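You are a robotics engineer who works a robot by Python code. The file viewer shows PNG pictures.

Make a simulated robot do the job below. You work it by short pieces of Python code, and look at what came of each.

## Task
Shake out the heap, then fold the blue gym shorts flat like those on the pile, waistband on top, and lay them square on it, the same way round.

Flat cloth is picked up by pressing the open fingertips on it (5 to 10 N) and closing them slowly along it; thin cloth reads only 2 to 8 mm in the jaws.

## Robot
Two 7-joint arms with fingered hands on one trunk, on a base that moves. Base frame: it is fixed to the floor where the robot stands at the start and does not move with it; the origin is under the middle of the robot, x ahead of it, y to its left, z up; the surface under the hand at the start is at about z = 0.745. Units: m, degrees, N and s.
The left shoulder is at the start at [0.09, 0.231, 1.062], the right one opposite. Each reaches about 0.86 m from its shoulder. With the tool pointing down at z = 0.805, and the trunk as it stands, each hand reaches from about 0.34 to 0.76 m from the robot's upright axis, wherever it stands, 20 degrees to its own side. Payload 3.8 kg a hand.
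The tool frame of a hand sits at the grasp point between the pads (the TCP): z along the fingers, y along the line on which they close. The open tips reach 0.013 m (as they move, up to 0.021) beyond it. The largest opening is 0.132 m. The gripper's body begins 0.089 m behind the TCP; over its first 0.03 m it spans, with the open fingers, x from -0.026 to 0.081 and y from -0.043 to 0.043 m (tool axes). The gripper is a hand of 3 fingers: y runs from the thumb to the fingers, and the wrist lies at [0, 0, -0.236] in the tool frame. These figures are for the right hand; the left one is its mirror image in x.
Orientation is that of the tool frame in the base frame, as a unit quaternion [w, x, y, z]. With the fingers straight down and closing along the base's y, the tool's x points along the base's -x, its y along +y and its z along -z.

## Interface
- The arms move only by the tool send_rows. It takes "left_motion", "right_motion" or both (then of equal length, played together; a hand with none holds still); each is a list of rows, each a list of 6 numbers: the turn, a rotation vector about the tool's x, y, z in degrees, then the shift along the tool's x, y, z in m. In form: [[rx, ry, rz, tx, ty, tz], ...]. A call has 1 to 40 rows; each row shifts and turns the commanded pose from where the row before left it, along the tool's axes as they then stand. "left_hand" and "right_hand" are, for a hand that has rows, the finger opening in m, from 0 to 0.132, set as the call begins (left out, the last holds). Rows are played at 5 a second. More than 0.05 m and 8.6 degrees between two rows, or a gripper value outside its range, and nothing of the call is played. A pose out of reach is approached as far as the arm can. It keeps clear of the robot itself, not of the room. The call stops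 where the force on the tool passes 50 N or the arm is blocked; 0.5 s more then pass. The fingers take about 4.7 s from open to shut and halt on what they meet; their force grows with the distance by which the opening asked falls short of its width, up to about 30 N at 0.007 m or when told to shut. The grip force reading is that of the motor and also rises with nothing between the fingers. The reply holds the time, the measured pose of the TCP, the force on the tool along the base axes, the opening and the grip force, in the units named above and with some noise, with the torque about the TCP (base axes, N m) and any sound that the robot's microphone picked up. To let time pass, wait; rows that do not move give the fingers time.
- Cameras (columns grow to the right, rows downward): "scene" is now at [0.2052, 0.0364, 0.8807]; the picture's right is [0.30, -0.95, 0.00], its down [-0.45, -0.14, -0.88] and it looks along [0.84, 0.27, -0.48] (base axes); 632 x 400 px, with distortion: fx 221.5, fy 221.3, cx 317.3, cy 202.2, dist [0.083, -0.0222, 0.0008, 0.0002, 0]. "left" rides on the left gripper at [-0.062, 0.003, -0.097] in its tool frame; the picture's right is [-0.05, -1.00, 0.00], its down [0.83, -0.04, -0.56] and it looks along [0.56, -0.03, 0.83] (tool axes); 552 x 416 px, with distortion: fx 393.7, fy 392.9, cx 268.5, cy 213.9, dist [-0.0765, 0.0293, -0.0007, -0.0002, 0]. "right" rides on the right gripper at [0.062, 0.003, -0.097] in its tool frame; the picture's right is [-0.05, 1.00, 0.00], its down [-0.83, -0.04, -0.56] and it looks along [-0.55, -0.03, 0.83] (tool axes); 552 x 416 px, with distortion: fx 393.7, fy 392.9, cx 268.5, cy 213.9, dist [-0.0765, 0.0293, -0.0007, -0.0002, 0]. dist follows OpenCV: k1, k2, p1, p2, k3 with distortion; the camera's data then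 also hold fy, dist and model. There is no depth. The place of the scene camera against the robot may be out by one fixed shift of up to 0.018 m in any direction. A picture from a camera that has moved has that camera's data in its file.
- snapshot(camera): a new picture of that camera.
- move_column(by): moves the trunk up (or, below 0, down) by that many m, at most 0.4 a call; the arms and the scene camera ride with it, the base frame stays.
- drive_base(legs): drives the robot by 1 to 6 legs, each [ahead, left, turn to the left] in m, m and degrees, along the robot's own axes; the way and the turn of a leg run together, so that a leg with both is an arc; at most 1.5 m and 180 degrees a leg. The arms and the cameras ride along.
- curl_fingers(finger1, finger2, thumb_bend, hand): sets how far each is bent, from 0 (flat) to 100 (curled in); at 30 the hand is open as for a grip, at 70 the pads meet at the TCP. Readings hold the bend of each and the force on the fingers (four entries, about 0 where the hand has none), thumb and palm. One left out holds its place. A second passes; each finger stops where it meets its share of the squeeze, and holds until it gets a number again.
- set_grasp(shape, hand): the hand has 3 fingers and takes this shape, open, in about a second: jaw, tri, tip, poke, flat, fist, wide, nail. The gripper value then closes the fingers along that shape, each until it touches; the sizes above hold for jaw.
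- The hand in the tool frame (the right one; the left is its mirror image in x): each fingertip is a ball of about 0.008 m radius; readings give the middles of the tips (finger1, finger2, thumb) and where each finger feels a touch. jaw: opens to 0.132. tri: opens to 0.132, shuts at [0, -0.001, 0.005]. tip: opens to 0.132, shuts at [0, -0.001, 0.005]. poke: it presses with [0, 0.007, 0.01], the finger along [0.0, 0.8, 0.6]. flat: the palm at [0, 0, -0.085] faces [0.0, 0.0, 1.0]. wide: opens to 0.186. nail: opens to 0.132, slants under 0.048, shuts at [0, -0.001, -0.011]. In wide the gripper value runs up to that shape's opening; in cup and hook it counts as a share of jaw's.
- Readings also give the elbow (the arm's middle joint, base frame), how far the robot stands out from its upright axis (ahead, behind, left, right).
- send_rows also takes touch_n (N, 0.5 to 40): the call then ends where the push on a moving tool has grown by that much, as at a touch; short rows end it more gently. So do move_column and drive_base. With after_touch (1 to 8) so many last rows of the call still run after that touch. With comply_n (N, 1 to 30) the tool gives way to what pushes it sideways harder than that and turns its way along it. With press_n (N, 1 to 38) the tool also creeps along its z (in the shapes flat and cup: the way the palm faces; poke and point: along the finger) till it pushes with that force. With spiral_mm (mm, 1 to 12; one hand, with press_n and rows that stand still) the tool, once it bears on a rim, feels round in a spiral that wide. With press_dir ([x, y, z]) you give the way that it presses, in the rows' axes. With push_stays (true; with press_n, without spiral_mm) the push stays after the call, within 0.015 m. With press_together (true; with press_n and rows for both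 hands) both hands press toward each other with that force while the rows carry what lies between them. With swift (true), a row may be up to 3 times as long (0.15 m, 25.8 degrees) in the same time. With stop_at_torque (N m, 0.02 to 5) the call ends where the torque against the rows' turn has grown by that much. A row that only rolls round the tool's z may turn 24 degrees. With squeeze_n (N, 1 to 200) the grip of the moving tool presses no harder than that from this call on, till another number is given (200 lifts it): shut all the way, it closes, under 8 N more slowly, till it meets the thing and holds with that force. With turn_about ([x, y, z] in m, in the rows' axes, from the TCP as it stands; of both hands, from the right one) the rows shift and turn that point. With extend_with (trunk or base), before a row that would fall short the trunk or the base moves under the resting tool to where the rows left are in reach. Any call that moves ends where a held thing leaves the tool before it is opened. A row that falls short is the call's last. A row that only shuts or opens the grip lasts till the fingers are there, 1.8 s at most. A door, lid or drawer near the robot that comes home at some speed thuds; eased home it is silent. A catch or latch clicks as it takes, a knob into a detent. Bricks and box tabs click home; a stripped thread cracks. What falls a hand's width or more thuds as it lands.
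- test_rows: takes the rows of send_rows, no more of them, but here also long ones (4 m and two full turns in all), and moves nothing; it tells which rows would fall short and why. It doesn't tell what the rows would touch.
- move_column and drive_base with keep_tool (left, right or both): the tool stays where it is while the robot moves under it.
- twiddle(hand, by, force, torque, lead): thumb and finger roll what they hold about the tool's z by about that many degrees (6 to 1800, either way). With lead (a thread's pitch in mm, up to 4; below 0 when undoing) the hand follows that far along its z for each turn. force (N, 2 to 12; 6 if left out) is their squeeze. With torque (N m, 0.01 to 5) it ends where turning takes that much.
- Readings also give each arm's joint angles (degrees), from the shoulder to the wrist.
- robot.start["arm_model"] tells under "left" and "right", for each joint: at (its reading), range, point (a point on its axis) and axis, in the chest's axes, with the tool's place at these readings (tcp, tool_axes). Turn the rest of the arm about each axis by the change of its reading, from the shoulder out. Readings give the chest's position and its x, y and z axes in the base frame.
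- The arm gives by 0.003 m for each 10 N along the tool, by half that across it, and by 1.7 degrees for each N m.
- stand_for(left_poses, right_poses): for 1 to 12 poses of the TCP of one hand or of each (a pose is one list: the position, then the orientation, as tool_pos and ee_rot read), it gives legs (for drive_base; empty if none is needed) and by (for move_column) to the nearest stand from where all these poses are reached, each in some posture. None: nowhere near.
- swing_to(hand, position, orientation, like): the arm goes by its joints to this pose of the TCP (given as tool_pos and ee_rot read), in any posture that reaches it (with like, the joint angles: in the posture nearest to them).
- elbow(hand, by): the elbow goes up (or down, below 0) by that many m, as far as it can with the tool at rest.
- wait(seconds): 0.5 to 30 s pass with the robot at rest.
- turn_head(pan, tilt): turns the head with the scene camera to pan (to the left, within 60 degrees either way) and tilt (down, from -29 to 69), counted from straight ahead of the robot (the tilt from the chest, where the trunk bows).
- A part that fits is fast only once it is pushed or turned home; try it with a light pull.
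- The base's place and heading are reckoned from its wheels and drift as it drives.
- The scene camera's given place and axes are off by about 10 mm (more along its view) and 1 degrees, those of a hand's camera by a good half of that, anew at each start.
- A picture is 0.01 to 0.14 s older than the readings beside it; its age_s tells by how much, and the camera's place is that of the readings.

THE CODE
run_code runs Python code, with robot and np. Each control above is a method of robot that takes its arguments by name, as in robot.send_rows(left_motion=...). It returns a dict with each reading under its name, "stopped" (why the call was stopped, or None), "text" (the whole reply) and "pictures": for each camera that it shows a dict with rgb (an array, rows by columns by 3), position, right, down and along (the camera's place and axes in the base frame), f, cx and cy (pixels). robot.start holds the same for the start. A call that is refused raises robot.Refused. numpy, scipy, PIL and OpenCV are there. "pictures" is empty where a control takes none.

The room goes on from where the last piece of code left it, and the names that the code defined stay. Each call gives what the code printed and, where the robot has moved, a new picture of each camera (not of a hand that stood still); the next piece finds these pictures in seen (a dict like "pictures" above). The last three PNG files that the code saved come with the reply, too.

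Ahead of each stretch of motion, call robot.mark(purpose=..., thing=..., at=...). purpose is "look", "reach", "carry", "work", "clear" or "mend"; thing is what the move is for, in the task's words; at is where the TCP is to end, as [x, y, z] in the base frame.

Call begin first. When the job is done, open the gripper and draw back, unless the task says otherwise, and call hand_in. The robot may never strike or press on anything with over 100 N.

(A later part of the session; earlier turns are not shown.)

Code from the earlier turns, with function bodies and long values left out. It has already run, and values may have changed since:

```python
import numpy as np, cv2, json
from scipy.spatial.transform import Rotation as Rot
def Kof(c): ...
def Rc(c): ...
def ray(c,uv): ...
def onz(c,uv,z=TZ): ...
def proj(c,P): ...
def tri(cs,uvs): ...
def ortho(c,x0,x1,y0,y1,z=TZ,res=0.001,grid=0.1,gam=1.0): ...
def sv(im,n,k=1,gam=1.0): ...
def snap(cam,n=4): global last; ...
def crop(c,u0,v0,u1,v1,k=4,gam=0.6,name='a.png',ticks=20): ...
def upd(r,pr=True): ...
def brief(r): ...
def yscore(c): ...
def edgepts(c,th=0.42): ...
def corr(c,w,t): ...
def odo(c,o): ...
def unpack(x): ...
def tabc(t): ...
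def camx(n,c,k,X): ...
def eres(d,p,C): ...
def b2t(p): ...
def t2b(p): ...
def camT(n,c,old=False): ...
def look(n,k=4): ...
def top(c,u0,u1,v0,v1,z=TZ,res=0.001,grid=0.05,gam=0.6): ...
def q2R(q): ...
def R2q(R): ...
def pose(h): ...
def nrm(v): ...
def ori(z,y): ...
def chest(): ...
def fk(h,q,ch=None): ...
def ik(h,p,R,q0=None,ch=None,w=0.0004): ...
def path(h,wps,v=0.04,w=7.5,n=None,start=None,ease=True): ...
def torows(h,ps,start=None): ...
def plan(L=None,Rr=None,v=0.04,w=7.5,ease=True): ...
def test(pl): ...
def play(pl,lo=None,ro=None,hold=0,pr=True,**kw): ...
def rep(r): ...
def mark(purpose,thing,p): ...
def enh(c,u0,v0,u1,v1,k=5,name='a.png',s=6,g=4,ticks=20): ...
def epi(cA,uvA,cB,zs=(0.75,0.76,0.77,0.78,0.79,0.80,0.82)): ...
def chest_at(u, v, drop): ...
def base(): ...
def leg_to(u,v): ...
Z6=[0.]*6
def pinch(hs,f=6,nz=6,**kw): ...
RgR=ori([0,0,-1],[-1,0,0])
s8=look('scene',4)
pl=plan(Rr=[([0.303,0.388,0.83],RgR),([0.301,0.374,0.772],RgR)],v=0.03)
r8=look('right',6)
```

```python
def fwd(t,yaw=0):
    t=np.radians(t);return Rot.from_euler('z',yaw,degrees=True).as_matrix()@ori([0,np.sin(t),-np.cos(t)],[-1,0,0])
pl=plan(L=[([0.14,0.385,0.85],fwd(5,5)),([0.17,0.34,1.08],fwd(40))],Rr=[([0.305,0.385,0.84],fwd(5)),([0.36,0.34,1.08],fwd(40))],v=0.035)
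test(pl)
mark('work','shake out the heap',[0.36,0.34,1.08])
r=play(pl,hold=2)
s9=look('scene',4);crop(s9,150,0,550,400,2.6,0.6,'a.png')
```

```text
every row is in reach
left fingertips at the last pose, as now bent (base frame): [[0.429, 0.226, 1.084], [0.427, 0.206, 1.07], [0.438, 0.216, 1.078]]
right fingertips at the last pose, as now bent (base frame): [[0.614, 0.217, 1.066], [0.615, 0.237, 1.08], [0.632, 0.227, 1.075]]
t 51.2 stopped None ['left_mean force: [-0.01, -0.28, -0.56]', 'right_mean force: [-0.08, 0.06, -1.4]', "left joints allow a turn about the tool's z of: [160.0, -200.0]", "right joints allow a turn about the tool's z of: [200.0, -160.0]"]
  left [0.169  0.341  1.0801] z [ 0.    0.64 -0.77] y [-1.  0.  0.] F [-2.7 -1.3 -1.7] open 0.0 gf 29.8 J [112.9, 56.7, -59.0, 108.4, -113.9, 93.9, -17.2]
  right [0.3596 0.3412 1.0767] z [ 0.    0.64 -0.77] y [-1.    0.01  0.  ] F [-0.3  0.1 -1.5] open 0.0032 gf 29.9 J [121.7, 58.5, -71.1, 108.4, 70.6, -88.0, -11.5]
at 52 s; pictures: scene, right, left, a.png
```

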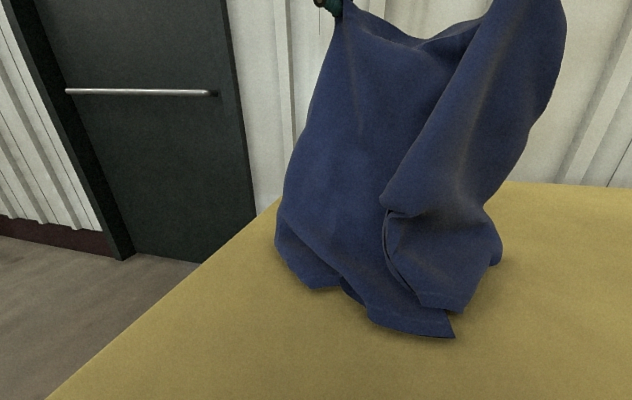

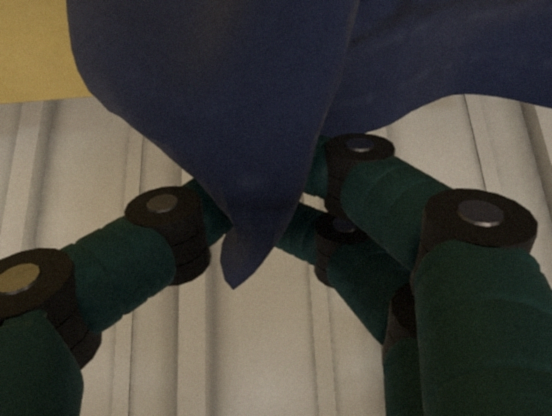

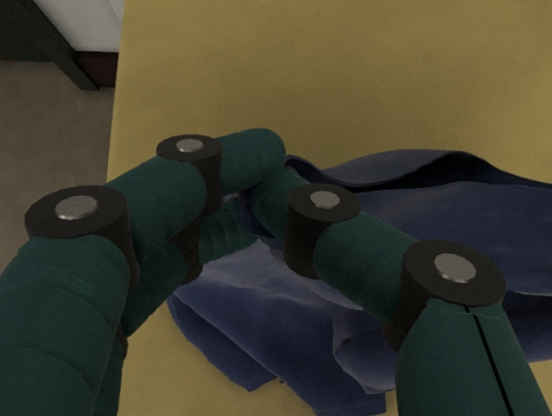

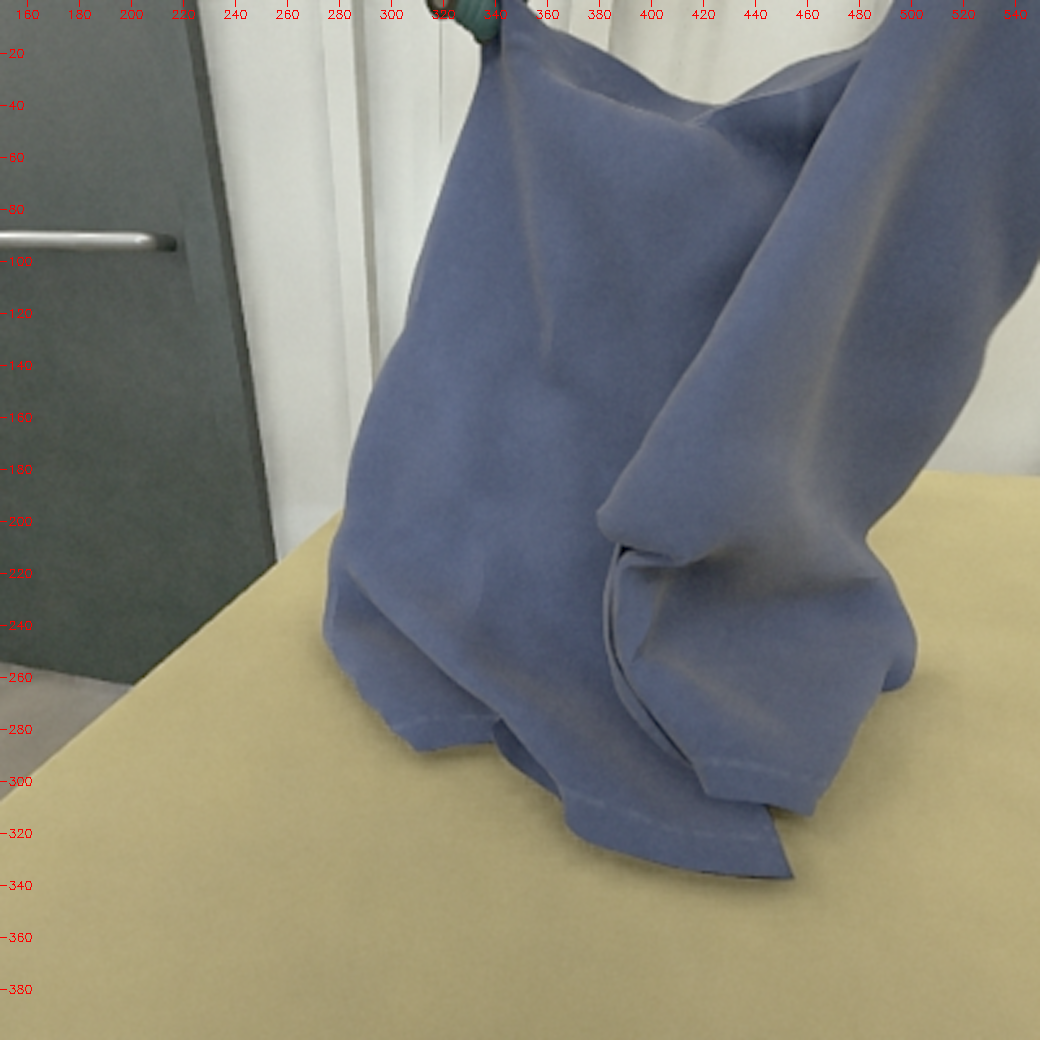

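```python
pl=plan(L=[([0.135,0.33,1.29],fwd(70))],Rr=[([0.425,0.33,1.29],fwd(70))],v=0.035)
test(pl)
mark('work','shake out the heap',[0.425,0.33,1.29])
r=play(pl,hold=3)
r=upd(robot.turn_head(pan=0,tilt=0),False)
s9=look('scene',4);crop(s9,120,0,520,400,2.6,0.6,'a.png');print(s9['position'],s9['along'])
```

```text
every row is in reach
left fingertips at the last pose, as now bent (base frame): [[0.397, 0.21, 1.299], [0.392, 0.201, 1.277], [0.403, 0.204, 1.289]]
right fingertips at the last pose, as now bent (base frame): [[0.678, 0.216, 1.278], [0.68, 0.226, 1.3], [0.697, 0.22, 1.29]]
t 56.7 stopped None ['left_mean force: [24.72, 2.34, -0.64]', 'right_mean force: [-24.75, -2.27, -2.21]', "left joints allow a turn about the tool's z of: [160.0, -210.0]", "right joints allow a turn about the tool's z of: [210.0, -160.0]"]
  left [0.146  0.3288 1.2905] z [ 0.02  0.94 -0.34] y [-1.    0.02 -0.01] F [24.3  1.3 -0.6] open 0.0 gf 29.9 J [125.4, 64.5, -52.1, 114.2, -125.6, 93.9, -20.8]
  right [0.4124 0.3272 1.2911] z [-0.04  0.94 -0.34] y [-1.   -0.04  0.  ] F [-24.3  -0.7  -2.2] open 0.0 gf 29.9 J [134.1, 72.8, -64.5, 116.7, 59.7, -86.4, -17.4]
[ 0.2718 -0.0322  1.0166] [-0.0155  0.9994  0.0303]
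at 59 s; pictures: scene, right, left, a.png
```

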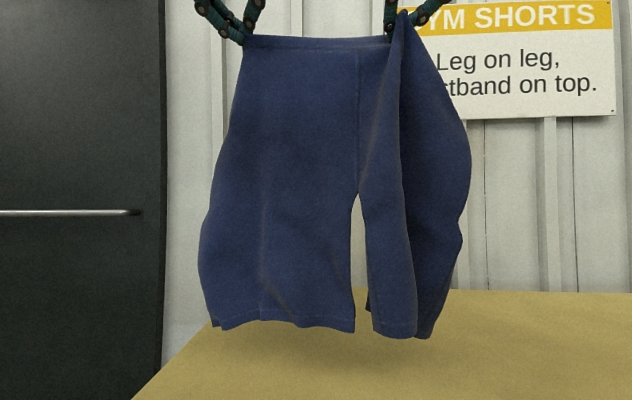

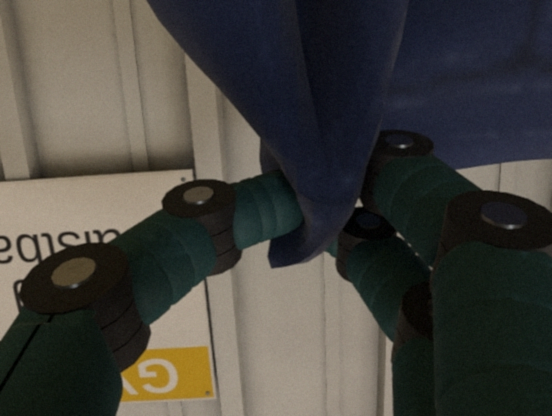

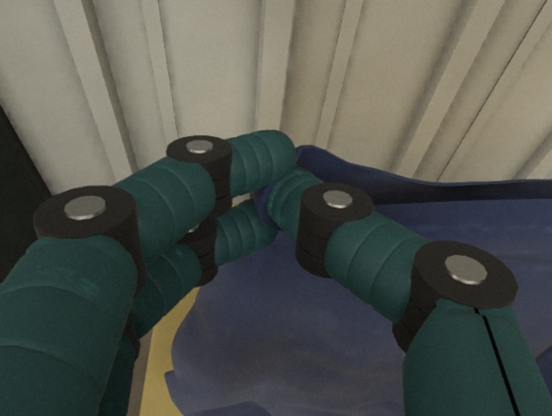

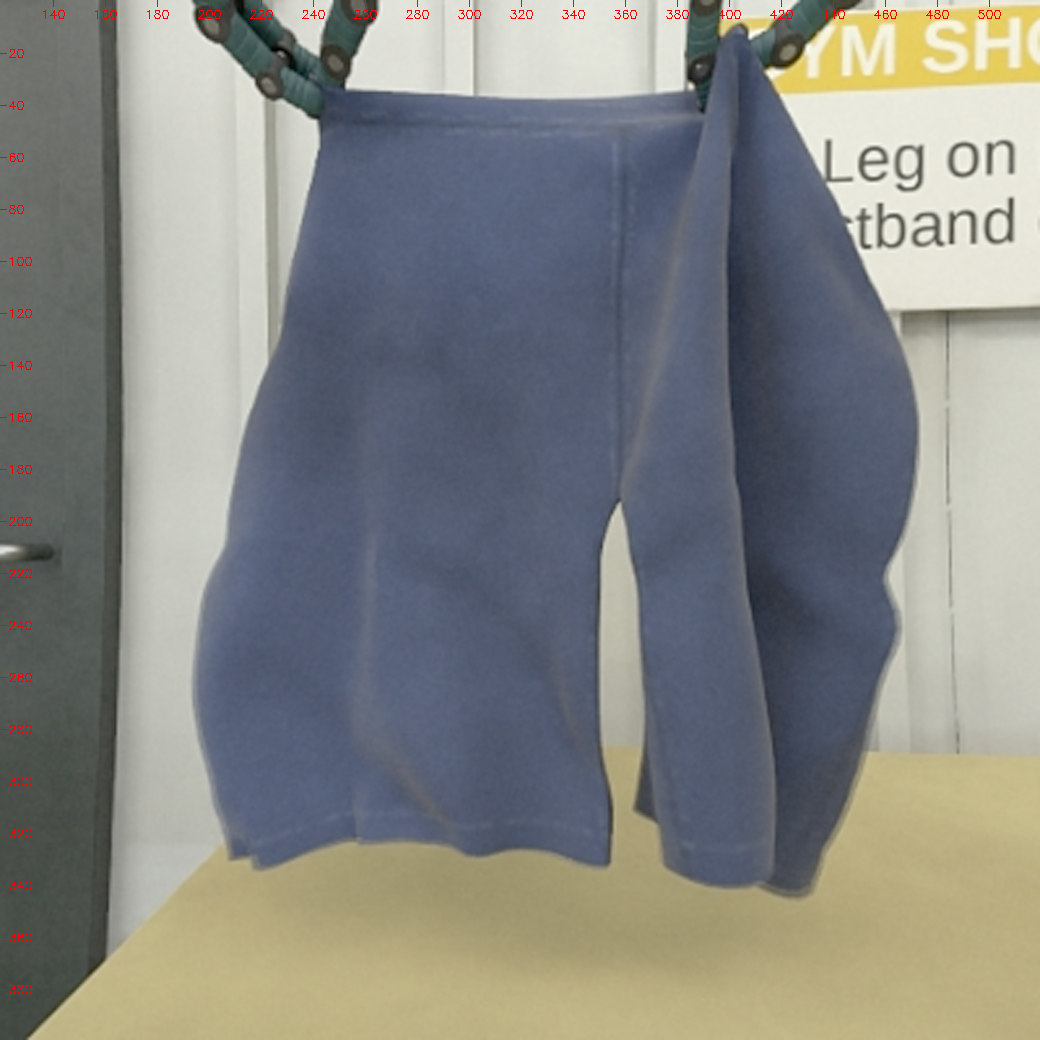

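```python
mark('mend','ease the pull on the waistband',[0.405,0.33,1.29])
pl=plan(L=[([0.158,0.33,1.29],fwd(70))],Rr=[([0.402,0.33,1.29],fwd(70))],v=0.02)
r=play(pl,hold=3)
s9=look('scene',8);r9=look('right',8);l9=look('left',4)
crop(s9,330,0,500,360,3,0.55,'a.png');crop(r9,100,0,552,330,3,0.45,'b.png')
```

```text
t 60.0 stopped None ['left_mean force: [11.07, 1.17, -0.67]', 'right_mean force: [-11.02, -0.96, -2.1]', "left joints allow a turn about the tool's z of: [160.0, -210.0]", "right joints allow a turn about the tool's z of: [210.0, -160.0]"]
  left [0.1517 0.3308 1.2899] z [-0.01  0.94 -0.34] y [-1.   -0.01 -0.  ] F [10.5  0.6 -0.6] open 0.0 gf 29.6 J [126.4, 62.3, -53.4, 113.2, -127.4, 96.2, -19.3]
  right [0.4092 0.3317 1.2904] z [ 0.02  0.94 -0.34] y [-1.    0.02 -0.  ] F [-10.5  -0.5  -2.2] open 0.0 gf 30.2 J [135.0, 69.8, -65.6, 115.0, 58.0, -90.0, -15.3]
at 62 s; pictures: scene, right, left, a.png, b.png
```

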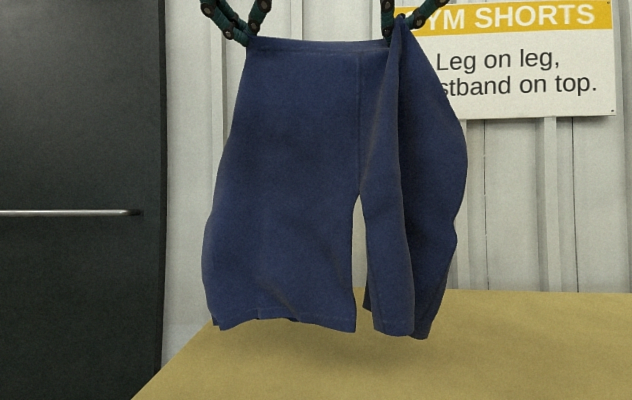

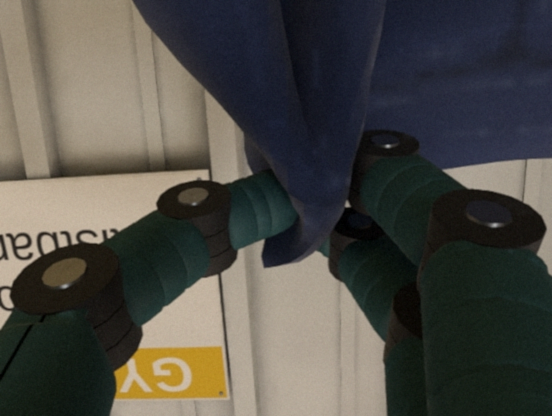

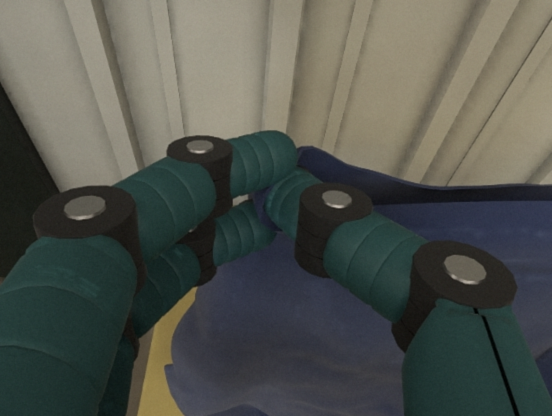

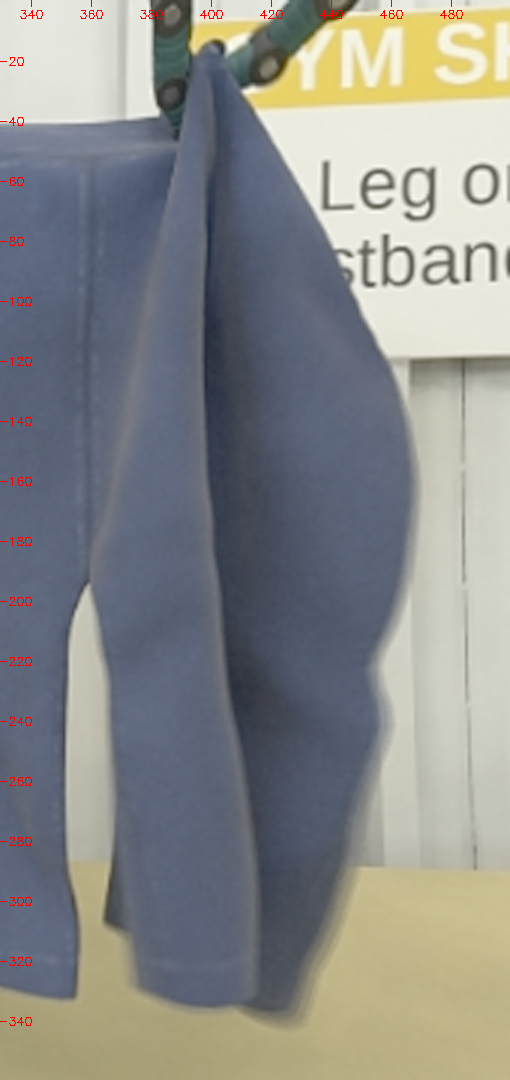

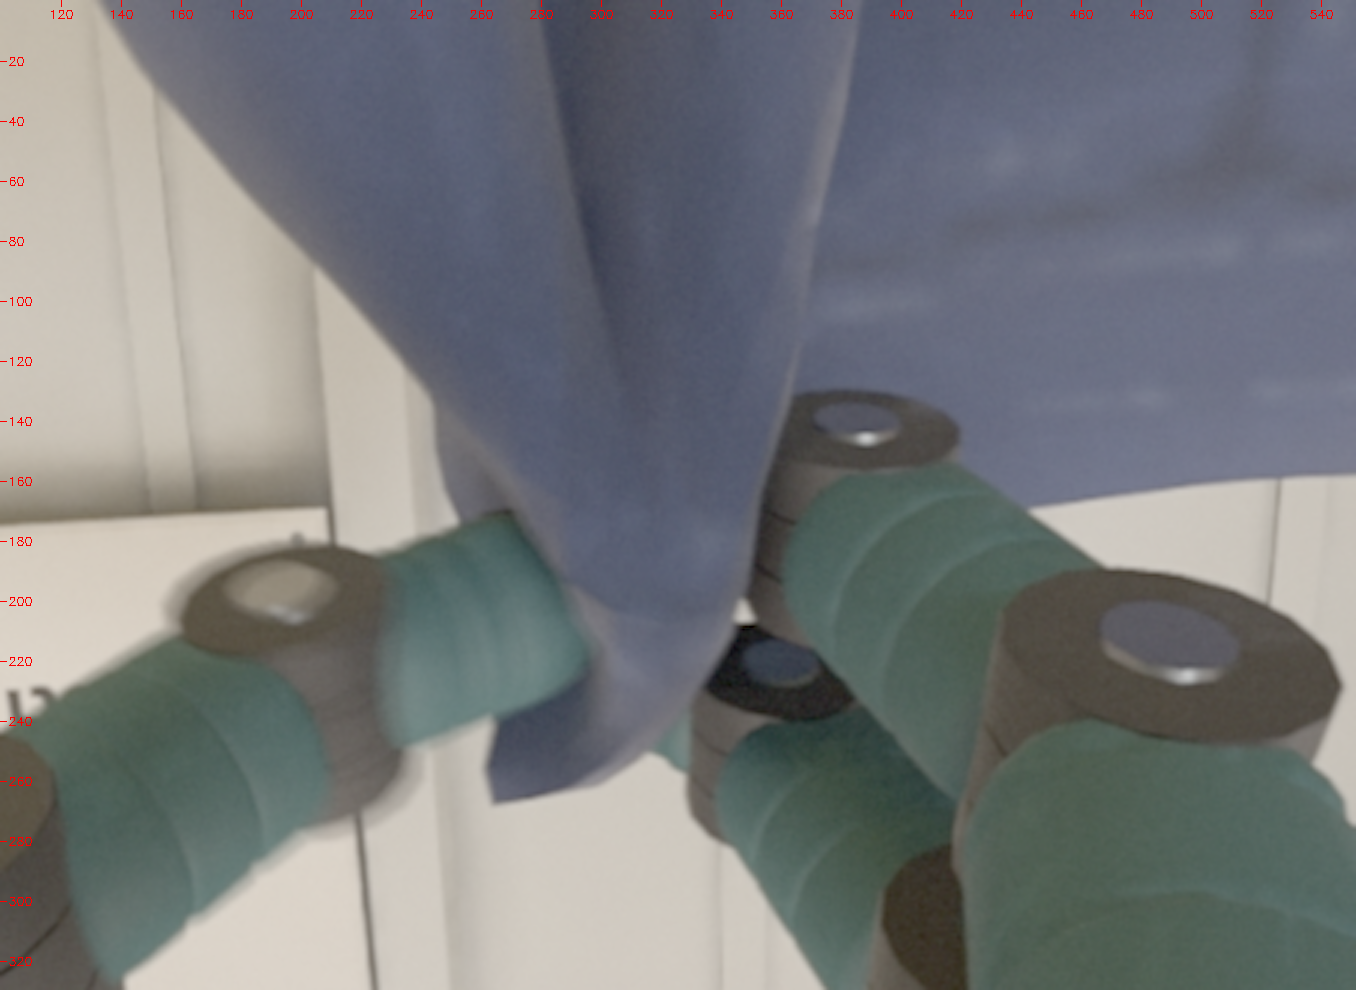

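```python
pl=plan(L=[([0.20,0.33,1.32],fwd(75)),([0.24,0.33,1.40],fwd(85))],Rr=[([0.385,0.33,1.27],fwd(72)),([0.335,0.32,1.19],fwd(80,25))],v=0.035)
test(pl)
mark('mend','right waistband corner of the blue gym shorts',[0.335,0.32,1.19])
r=play(pl)
r=upd(robot.send_rows(right_motion=[Z6]*2,right_hand=0.05),False);rep(r)
s9=look('scene',2);crop(s9,120,0,520,400,2.6,0.6,'a.png')
```

```text
every row is in reach
left fingertips at the last pose, as now bent (base frame): [[0.502, 0.215, 1.41], [0.498, 0.211, 1.386], [0.508, 0.214, 1.398]]
right fingertips at the last pose, as now bent (base frame): [[0.584, 0.201, 1.176], [0.585, 0.207, 1.199], [0.602, 0.201, 1.189]]
t 66.5 stopped None ["left joints allow a turn about the tool's z of: [170.0, -210.0]", "right joints allow a turn about the tool's z of: [290.0, -200.0]"]
  left [0.237  0.3333 1.3963] z [-0.02  1.   -0.1 ] y [-1.   -0.02  0.01] F [ 1.9 -0.6 -9.7] open 0.0 gf 30.1 J [138.8, 48.0, -58.3, 99.1, -140.0, 95.9, -21.0]
  right [0.3391 0.3217 1.194 ] z [-0.4   0.9  -0.17] y [-0.91 -0.41  0.  ] F [-2.3  0.3  7.2] open 0.0 gf 30.4 J [116.5, 76.2, -66.8, 131.8, 35.2, -61.1, -8.2]
t 68.7 stopped None ['left_mean force: [0.16, -0.27, -3.73]', 'right_mean force: [-0.47, -0.06, 1.23]', "right joints allow a turn about the tool's z of: [290.0, -200.0]"]
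  left [0.2365 0.3337 1.3978] z [-0.02  1.   -0.1 ] y [-1.   -0.02  0.01] F [-0.2 -0.3 -2.1] open 0.0 gf 29.9 J [138.9, 48.1, -58.2, 99.0, -140.0, 95.8, -21.0]
  right [0.3393 0.322  1.1938] z [-0.4   0.9  -0.17] y [-0.91 -0.41  0.  ] F [-0.  -0.1 -0.2] open 0.0418 gf 0.0 J [116.4, 76.2, -66.8, 131.8, 35.2, -61.1, -8.2]
at 69 s; pictures: scene, right, left, a.png
```

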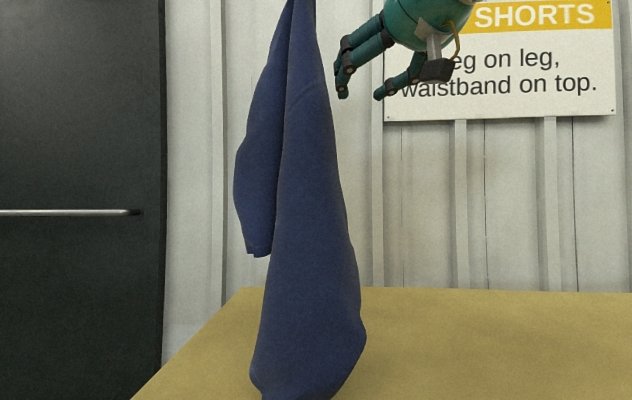

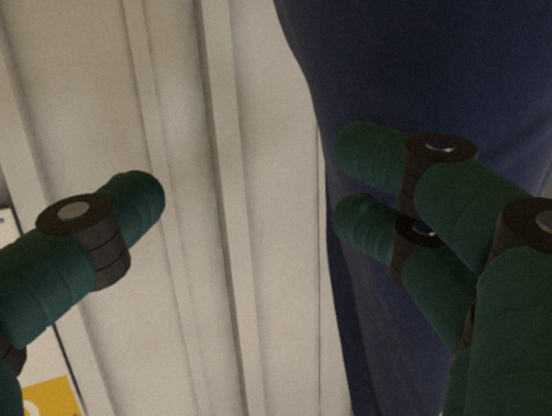

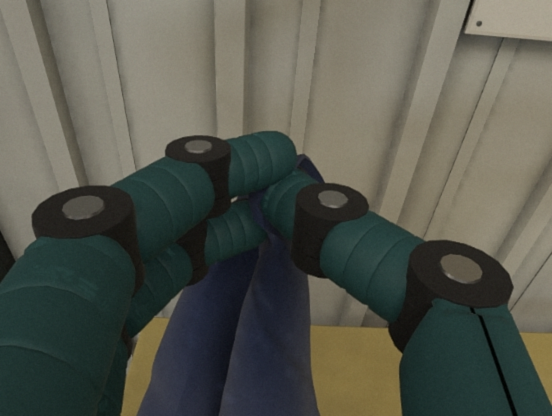

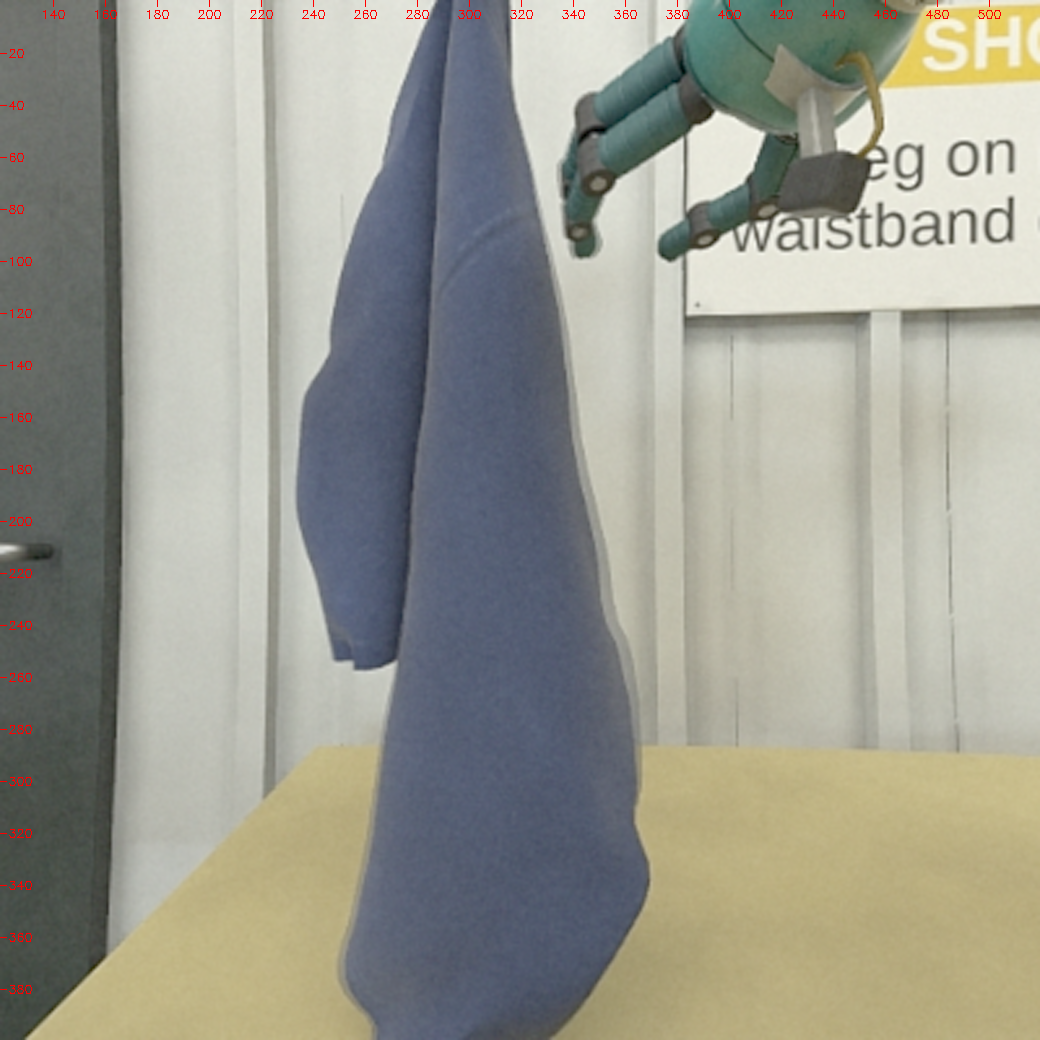

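```python
pl=plan(L=[([0.24,0.33,1.40],fwd(85,-50))],Rr=[([0.41,0.32,1.12],fwd(78,45)),([0.41,0.35,1.0],fwd(78,72))],v=0.035)
test(pl)
mark('reach','right waistband corner of the blue gym shorts',[0.41,0.35,1.0])
r=play(pl,ro=0.07,hold=4)
s9=look('scene',2);crop(s9,120,0,520,400,2.6,0.6,'a.png');r9=look('right',2);crop(r9,0,0,552,416,2.2,0.5,'b.png')
```

```text
every row is in reach
left fingertips at the last pose, as now bent (base frame): [[0.509, 0.209, 1.413], [0.502, 0.212, 1.389], [0.512, 0.205, 1.401]]
right fingertips at the last pose, as now bent (base frame): [[0.666, 0.204, 0.983], [0.661, 0.205, 1.006], [0.682, 0.269, 0.995]]
t 74.3 stopped None ['left_mean force: [-0.35, -0.22, -2.21]', 'right_mean force: [0.15, -0.65, 0.67]', "left joints allow a turn about the tool's z of: [100.0, -240.0]", "right joints allow a turn about the tool's z of: [220.0, -210.0]"]
  left [0.2397 0.3299 1.4006] z [ 0.76  0.64 -0.09] y [-0.64  0.77 -0.  ] F [-0.3 -0.4 -2.3] open 0.0 gf 30.6 J [117.3, 63.3, -37.0, 94.9, -94.5, 49.7, -69.5]
  right [0.4129 0.3498 0.9957] z [-0.93  0.3  -0.22] y [-0.31 -0.95  0.  ] F [ 0.2 -0.8  0.7] open 0.069 gf 0.2 J [118.7, 78.8, -118.4, 93.6, 34.4, 41.8, -33.3]
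at 76 s; pictures: scene, right, left, a.png, b.png
```

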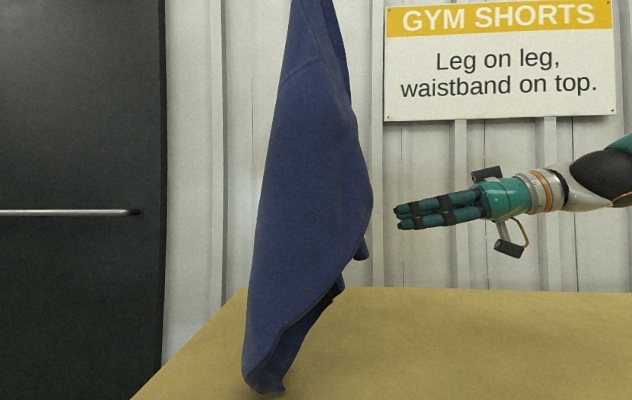

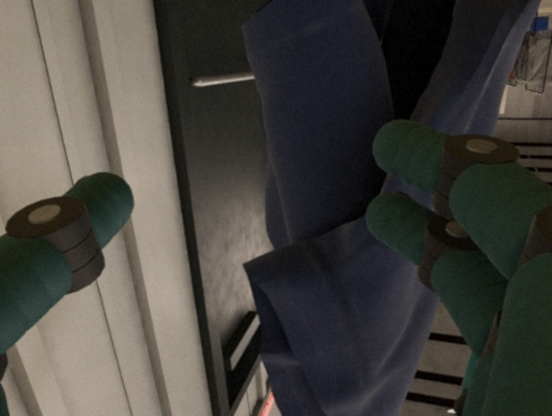

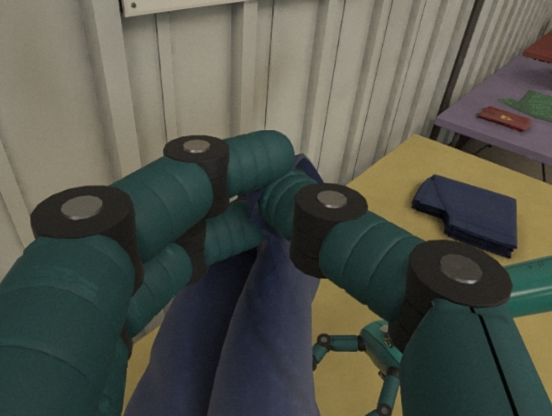

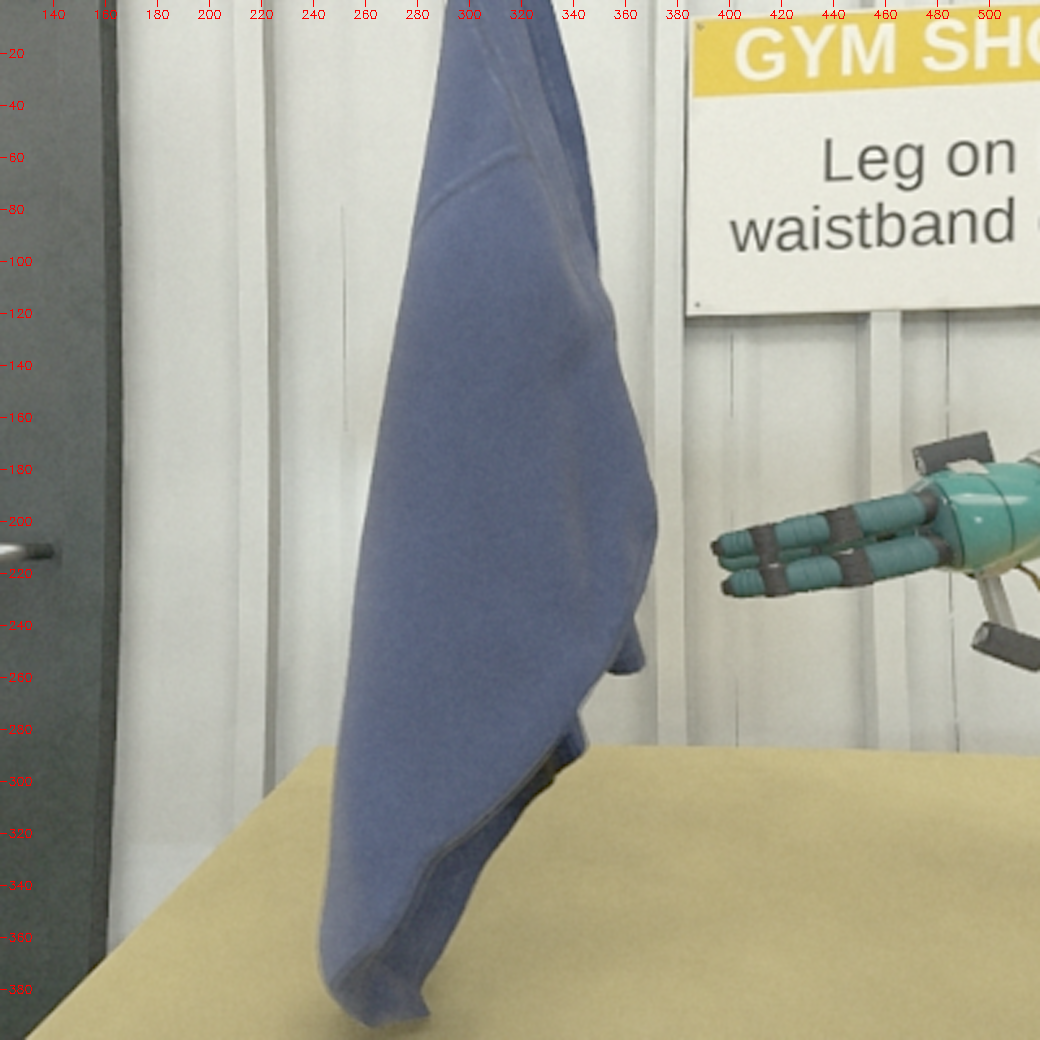

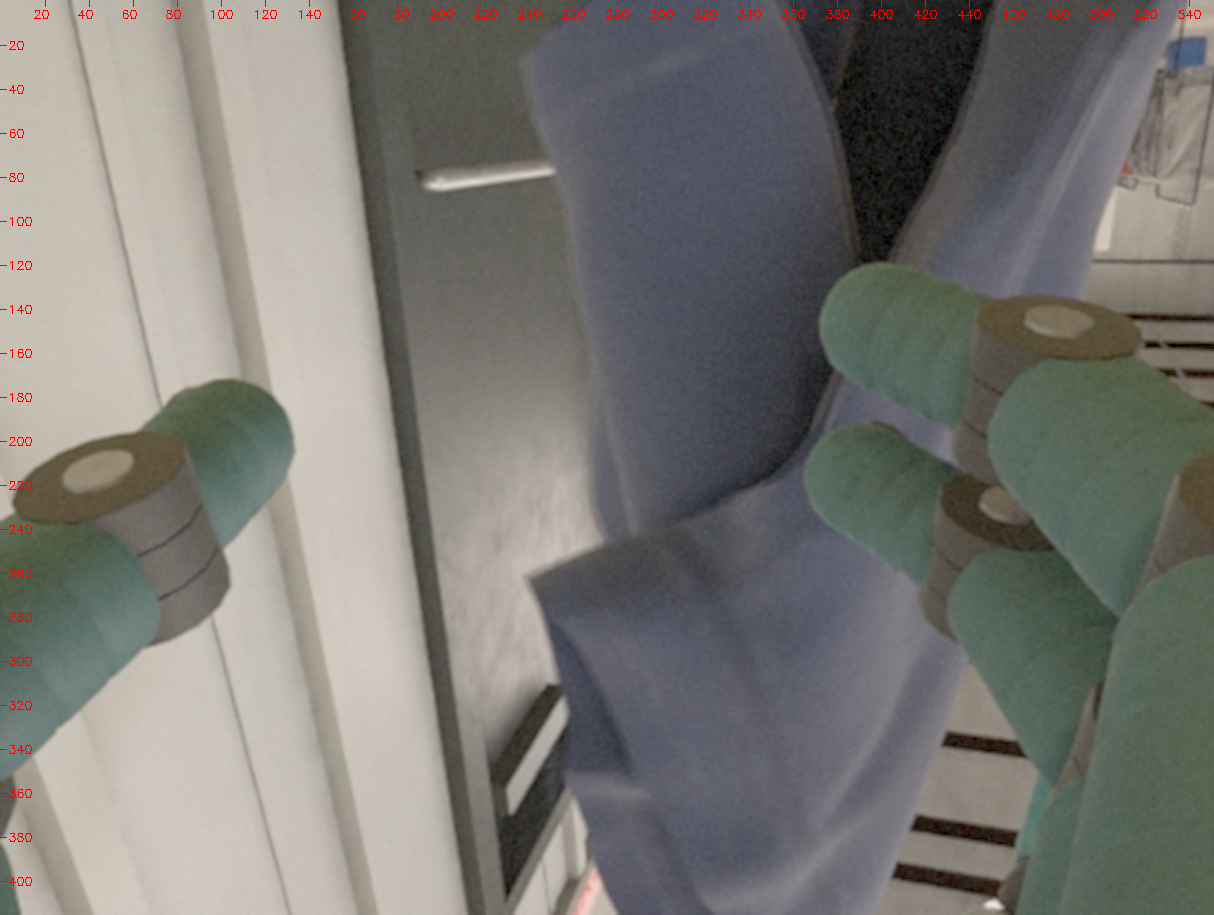

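```python
r=upd(robot.wait(seconds=1.5),False)
s9=look('scene',4);r9=look('right',6);l9=look('left',10)
sv(crop(r9,180,130,480,416,3,0.45,None)[::-1,::-1],'b.png')
crop(l9,400,160,535,270,9,0.5,'a.png',10)
sv(top(l9,1.15,1.65,0.12,0.62,0.795,0.0006),'c.png')
print(r9['position'],l9['position'])
for d in(0.12,0.15,0.18,0.21,0.24):
    p=r9['position']+ray(r9,[[243,263]])[0]*d;print(d,p,np.linalg.norm(p-pose('left')[0]),proj(s9,p),proj(l9,p))
```

```text
[0.5144 0.3072 0.9547] [0.1707 0.2705 1.4705]
0.12 [0.4174 0.3503 1.0105] 0.42904378967592016 [[406.7995 211.4689]] [[328.8265 388.2141]]
0.15 [0.3931 0.3611 1.0245] 0.40731546985118133 [[390.0107 203.4398]] [[311.7187 391.3774]]
0.18 [0.3688 0.3719 1.0384] 0.38669524240763814 [[374.3638 195.9312]] [[293.1502 394.7549]]
0.21 [0.3446 0.3827 1.0524] 0.3673697442921987 [[359.716  188.8766]] [[272.945  398.3643]]
0.24 [0.3203 0.3935 1.0663] 0.34955378347534555 [[345.9448 182.2201]] [[250.9017 402.2246]]
at 79 s; pictures: scene, b.png, a.png, c.png
```

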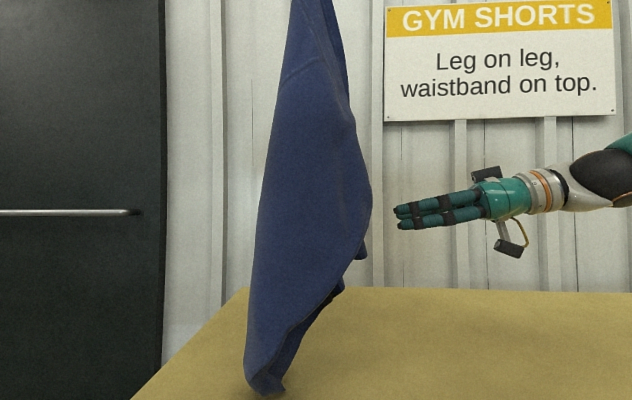

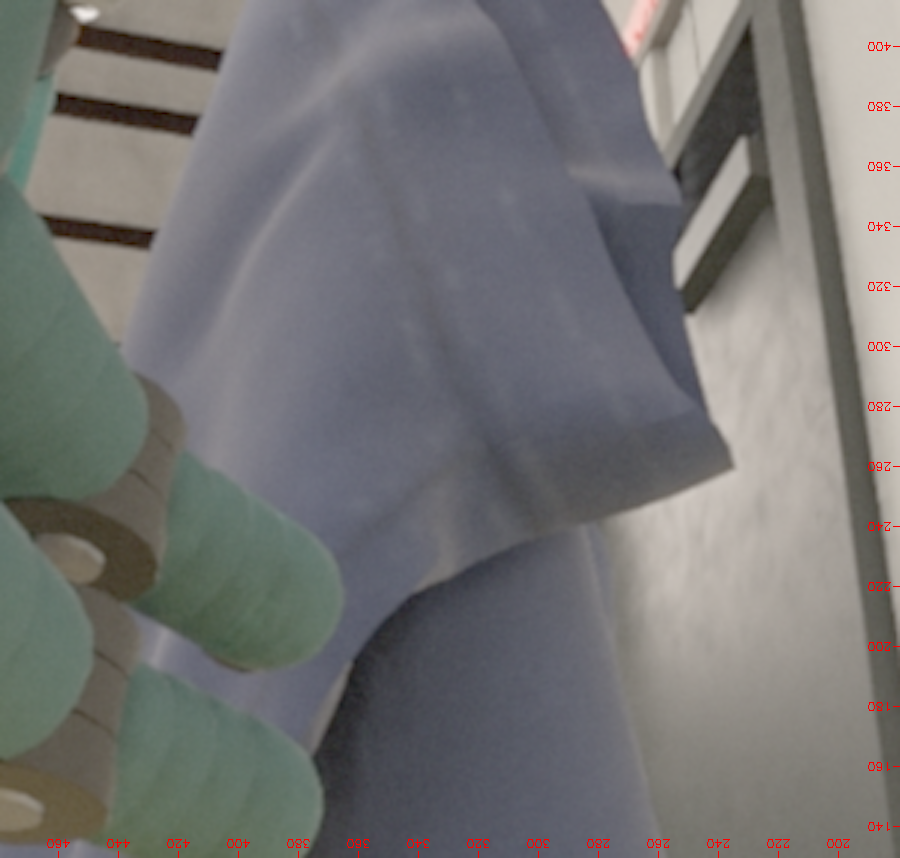

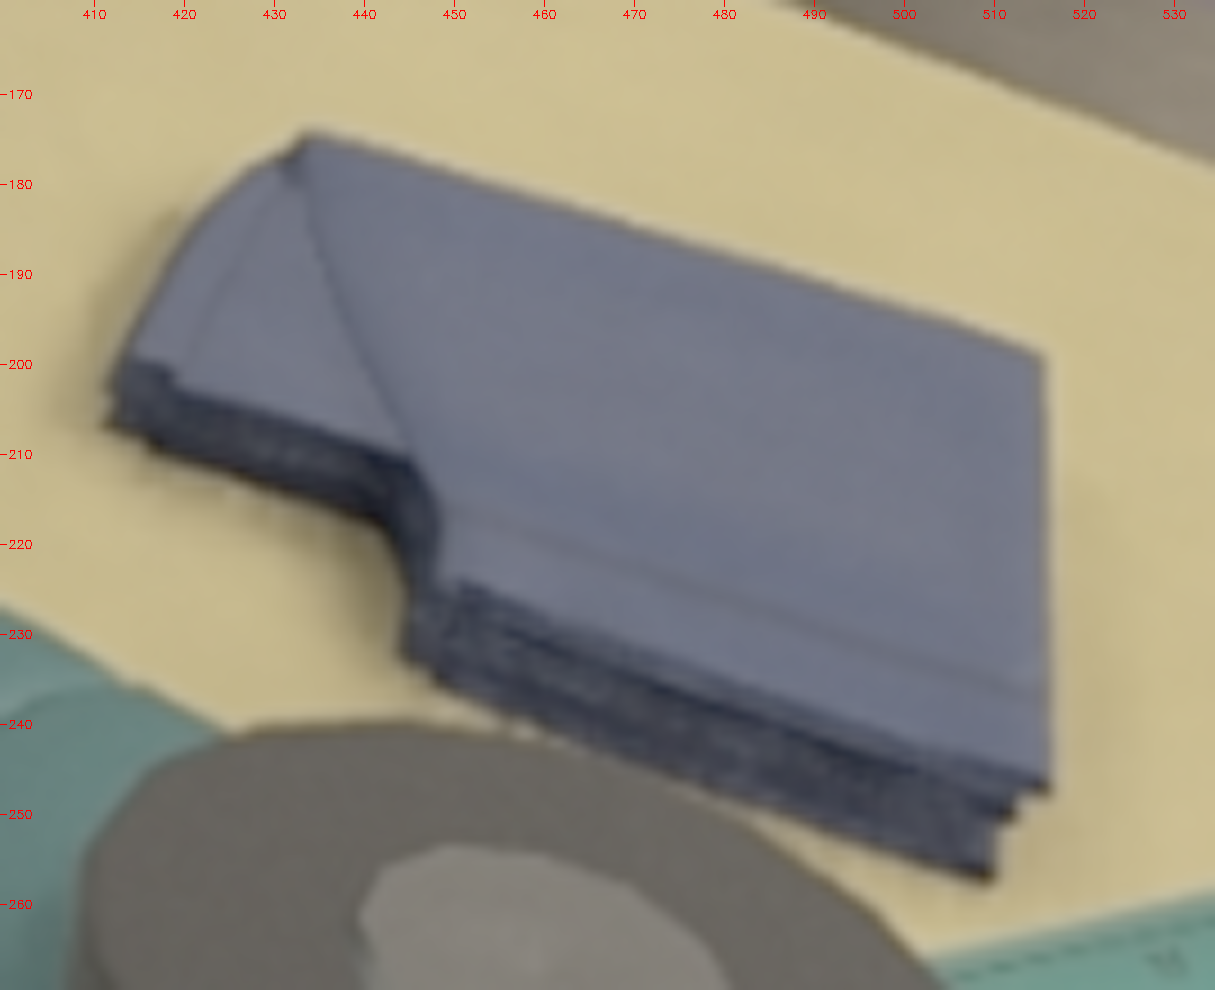

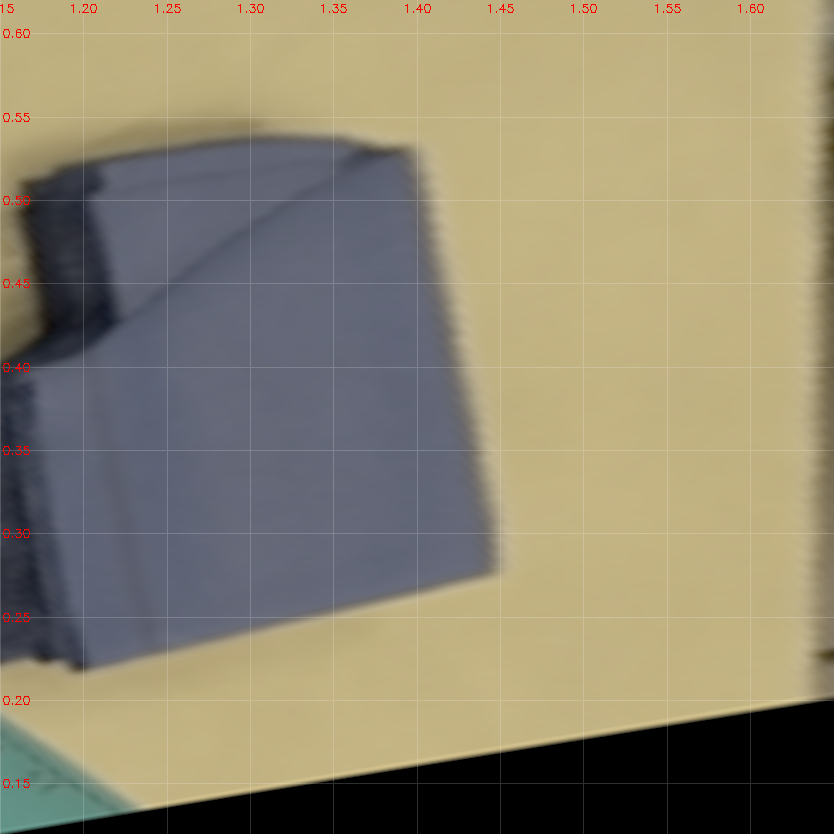

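```python
for p,t,y in[([0.26,0.25,1.42],75,-110),([0.26,0.25,1.42],60,-120),([0.26,0.22,1.42],75,-125),([0.28,0.22,1.42],85,-120)]:
    print(p,t,y,*ik('left',np.array(p),fwd(t,y)))
for p,t,y in[([0.37,0.27,1.07],85,90),([0.37,0.27,1.07],90,105),([0.37,0.27,1.07],100,115),([0.37,0.27,1.07],110,105)]:
    print(p,t,y,*ik('right',np.array(p),fwd(t,y)))
pl=plan(L=[([0.26,0.24,1.43],fwd(75,-118))],Rr=[([0.45,0.28,1.03],fwd(85,92))],v=0.03,w=6)
test(pl)
```

```text
[0.26, 0.25, 1.42] 75 -110 [ 136.7436   40.386   -43.0793   28.648   -32.5313  101.9713 -139.0085] 9.335853590719585e-05 0.03712831795944988
[0.26, 0.25, 1.42] 60 -120 [ 149.7013   36.117   -87.6238   13.9964   -2.6087  114.     -153.1354] 0.023056646867418967 7.086840604430477
[0.26, 0.22, 1.42] 75 -125 [ 143.1428   36.0677  -70.148    16.9075   -2.4456  114.     -148.6316] 0.006215591523266065 1.9824826670416786
[0.28, 0.22, 1.42] 85 -120 [ 126.9616   36.6821  -27.3874   39.9262  -32.4206   97.4012 -135.1484] 3.503685644337384e-05 0.015550535131744495
[0.37, 0.27, 1.07] 85 90 [ 114.2436   82.1477 -102.7957   98.9513   21.8857   52.9625  -22.2685] 4.3869932002213244e-07 0.0
[0.37, 0.27, 1.07] 90 105 [ 111.027    71.3291 -101.7322   81.6645   21.1227   75.283   -21.6188] 2.0978334353222366e-06 0.0011153107583764979
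[0.37, 0.27, 1.07] 100 115 [102.4541  61.7891 -93.248   68.1972  22.1093  90.9197 -19.5027] 8.835803987938536e-06 0.004388706315501253
[0.37, 0.27, 1.07] 110 105 [ 98.8974  66.263  -95.3084  79.2758  34.3767  82.8322 -30.7273] 3.3409410562631587e-06 0.0017934071776620234
left hand would fall short: row 13 (row 13: the arm is stretched; short by 0.004 m and 4.0 degrees; no clear posture reaches the last pose from here; it does with the base 0.1 m ahead and 0.0 to the left; it does with the tool turned by [7.0, -3.0, 29.0] degrees about the base axes; with extend_with the robot looks for a place from which the rows are in reach)
left fingertips at the last pose, as now bent (base frame): [[0.535, 0.114, 1.441], [0.531, 0.123, 1.418], [0.53, 0.112, 1.43]]
right fingertips at the last pose, as now bent (base frame): [[0.717, 0.124, 1.017], [0.715, 0.123, 1.041], [0.709, 0.21, 1.03]]
at 79 s; pictures: scene
```

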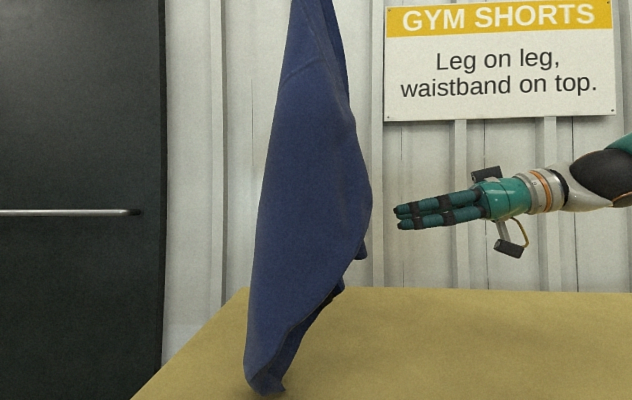

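```python
pl=plan(L=[([0.26,0.235,1.425],fwd(85,-112))],Rr=[([0.46,0.27,1.03],fwd(88,98))],v=0.03,w=6)
test(pl)
mark('reach','right waistband corner of the blue gym shorts',[0.46,0.27,1.03])
r=play(pl,hold=10)
s9=look('scene',2);crop(s9,120,0,520,400,2.6,0.6,'a.png');r9=look('right',2);crop(r9,0,0,552,416,2.2,0.5,'b.png')
```

```text
every row is in reach
left fingertips at the last pose, as now bent (base frame): [[0.534, 0.111, 1.437], [0.533, 0.118, 1.413], [0.53, 0.107, 1.425]]
right fingertips at the last pose, as now bent (base frame): [[0.731, 0.114, 1.017], [0.73, 0.114, 1.041], [0.715, 0.2, 1.03]]
t 83.2 stopped None ['left_mean force: [-0.57, 0.21, -2.57]', 'right_mean force: [0.31, -0.74, 1.19]', "left joints allow a turn about the tool's z of: [50.0, -320.0]", "right joints allow a turn about the tool's z of: [210.0, -160.0]"]
  left [0.2594 0.2352 1.4256] z [ 0.92 -0.37 -0.09] y [ 0.38  0.93 -0.  ] F [-0.5  0.2 -2.5] open 0.0 gf 30.1 J [123.3, 38.5, -17.6, 45.9, -43.7, 94.3, -128.9]
  right [0.4602 0.2689 1.0294] z [-0.99 -0.14 -0.03] y [ 0.14 -0.99 -0.  ] F [ 0.4 -0.7  1.2] open 0.069 gf 0.0 J [114.4, 78.5, -118.1, 80.8, 25.7, 81.1, -31.3]
at 84 s; pictures: scene, right, left, a.png, b.png
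```

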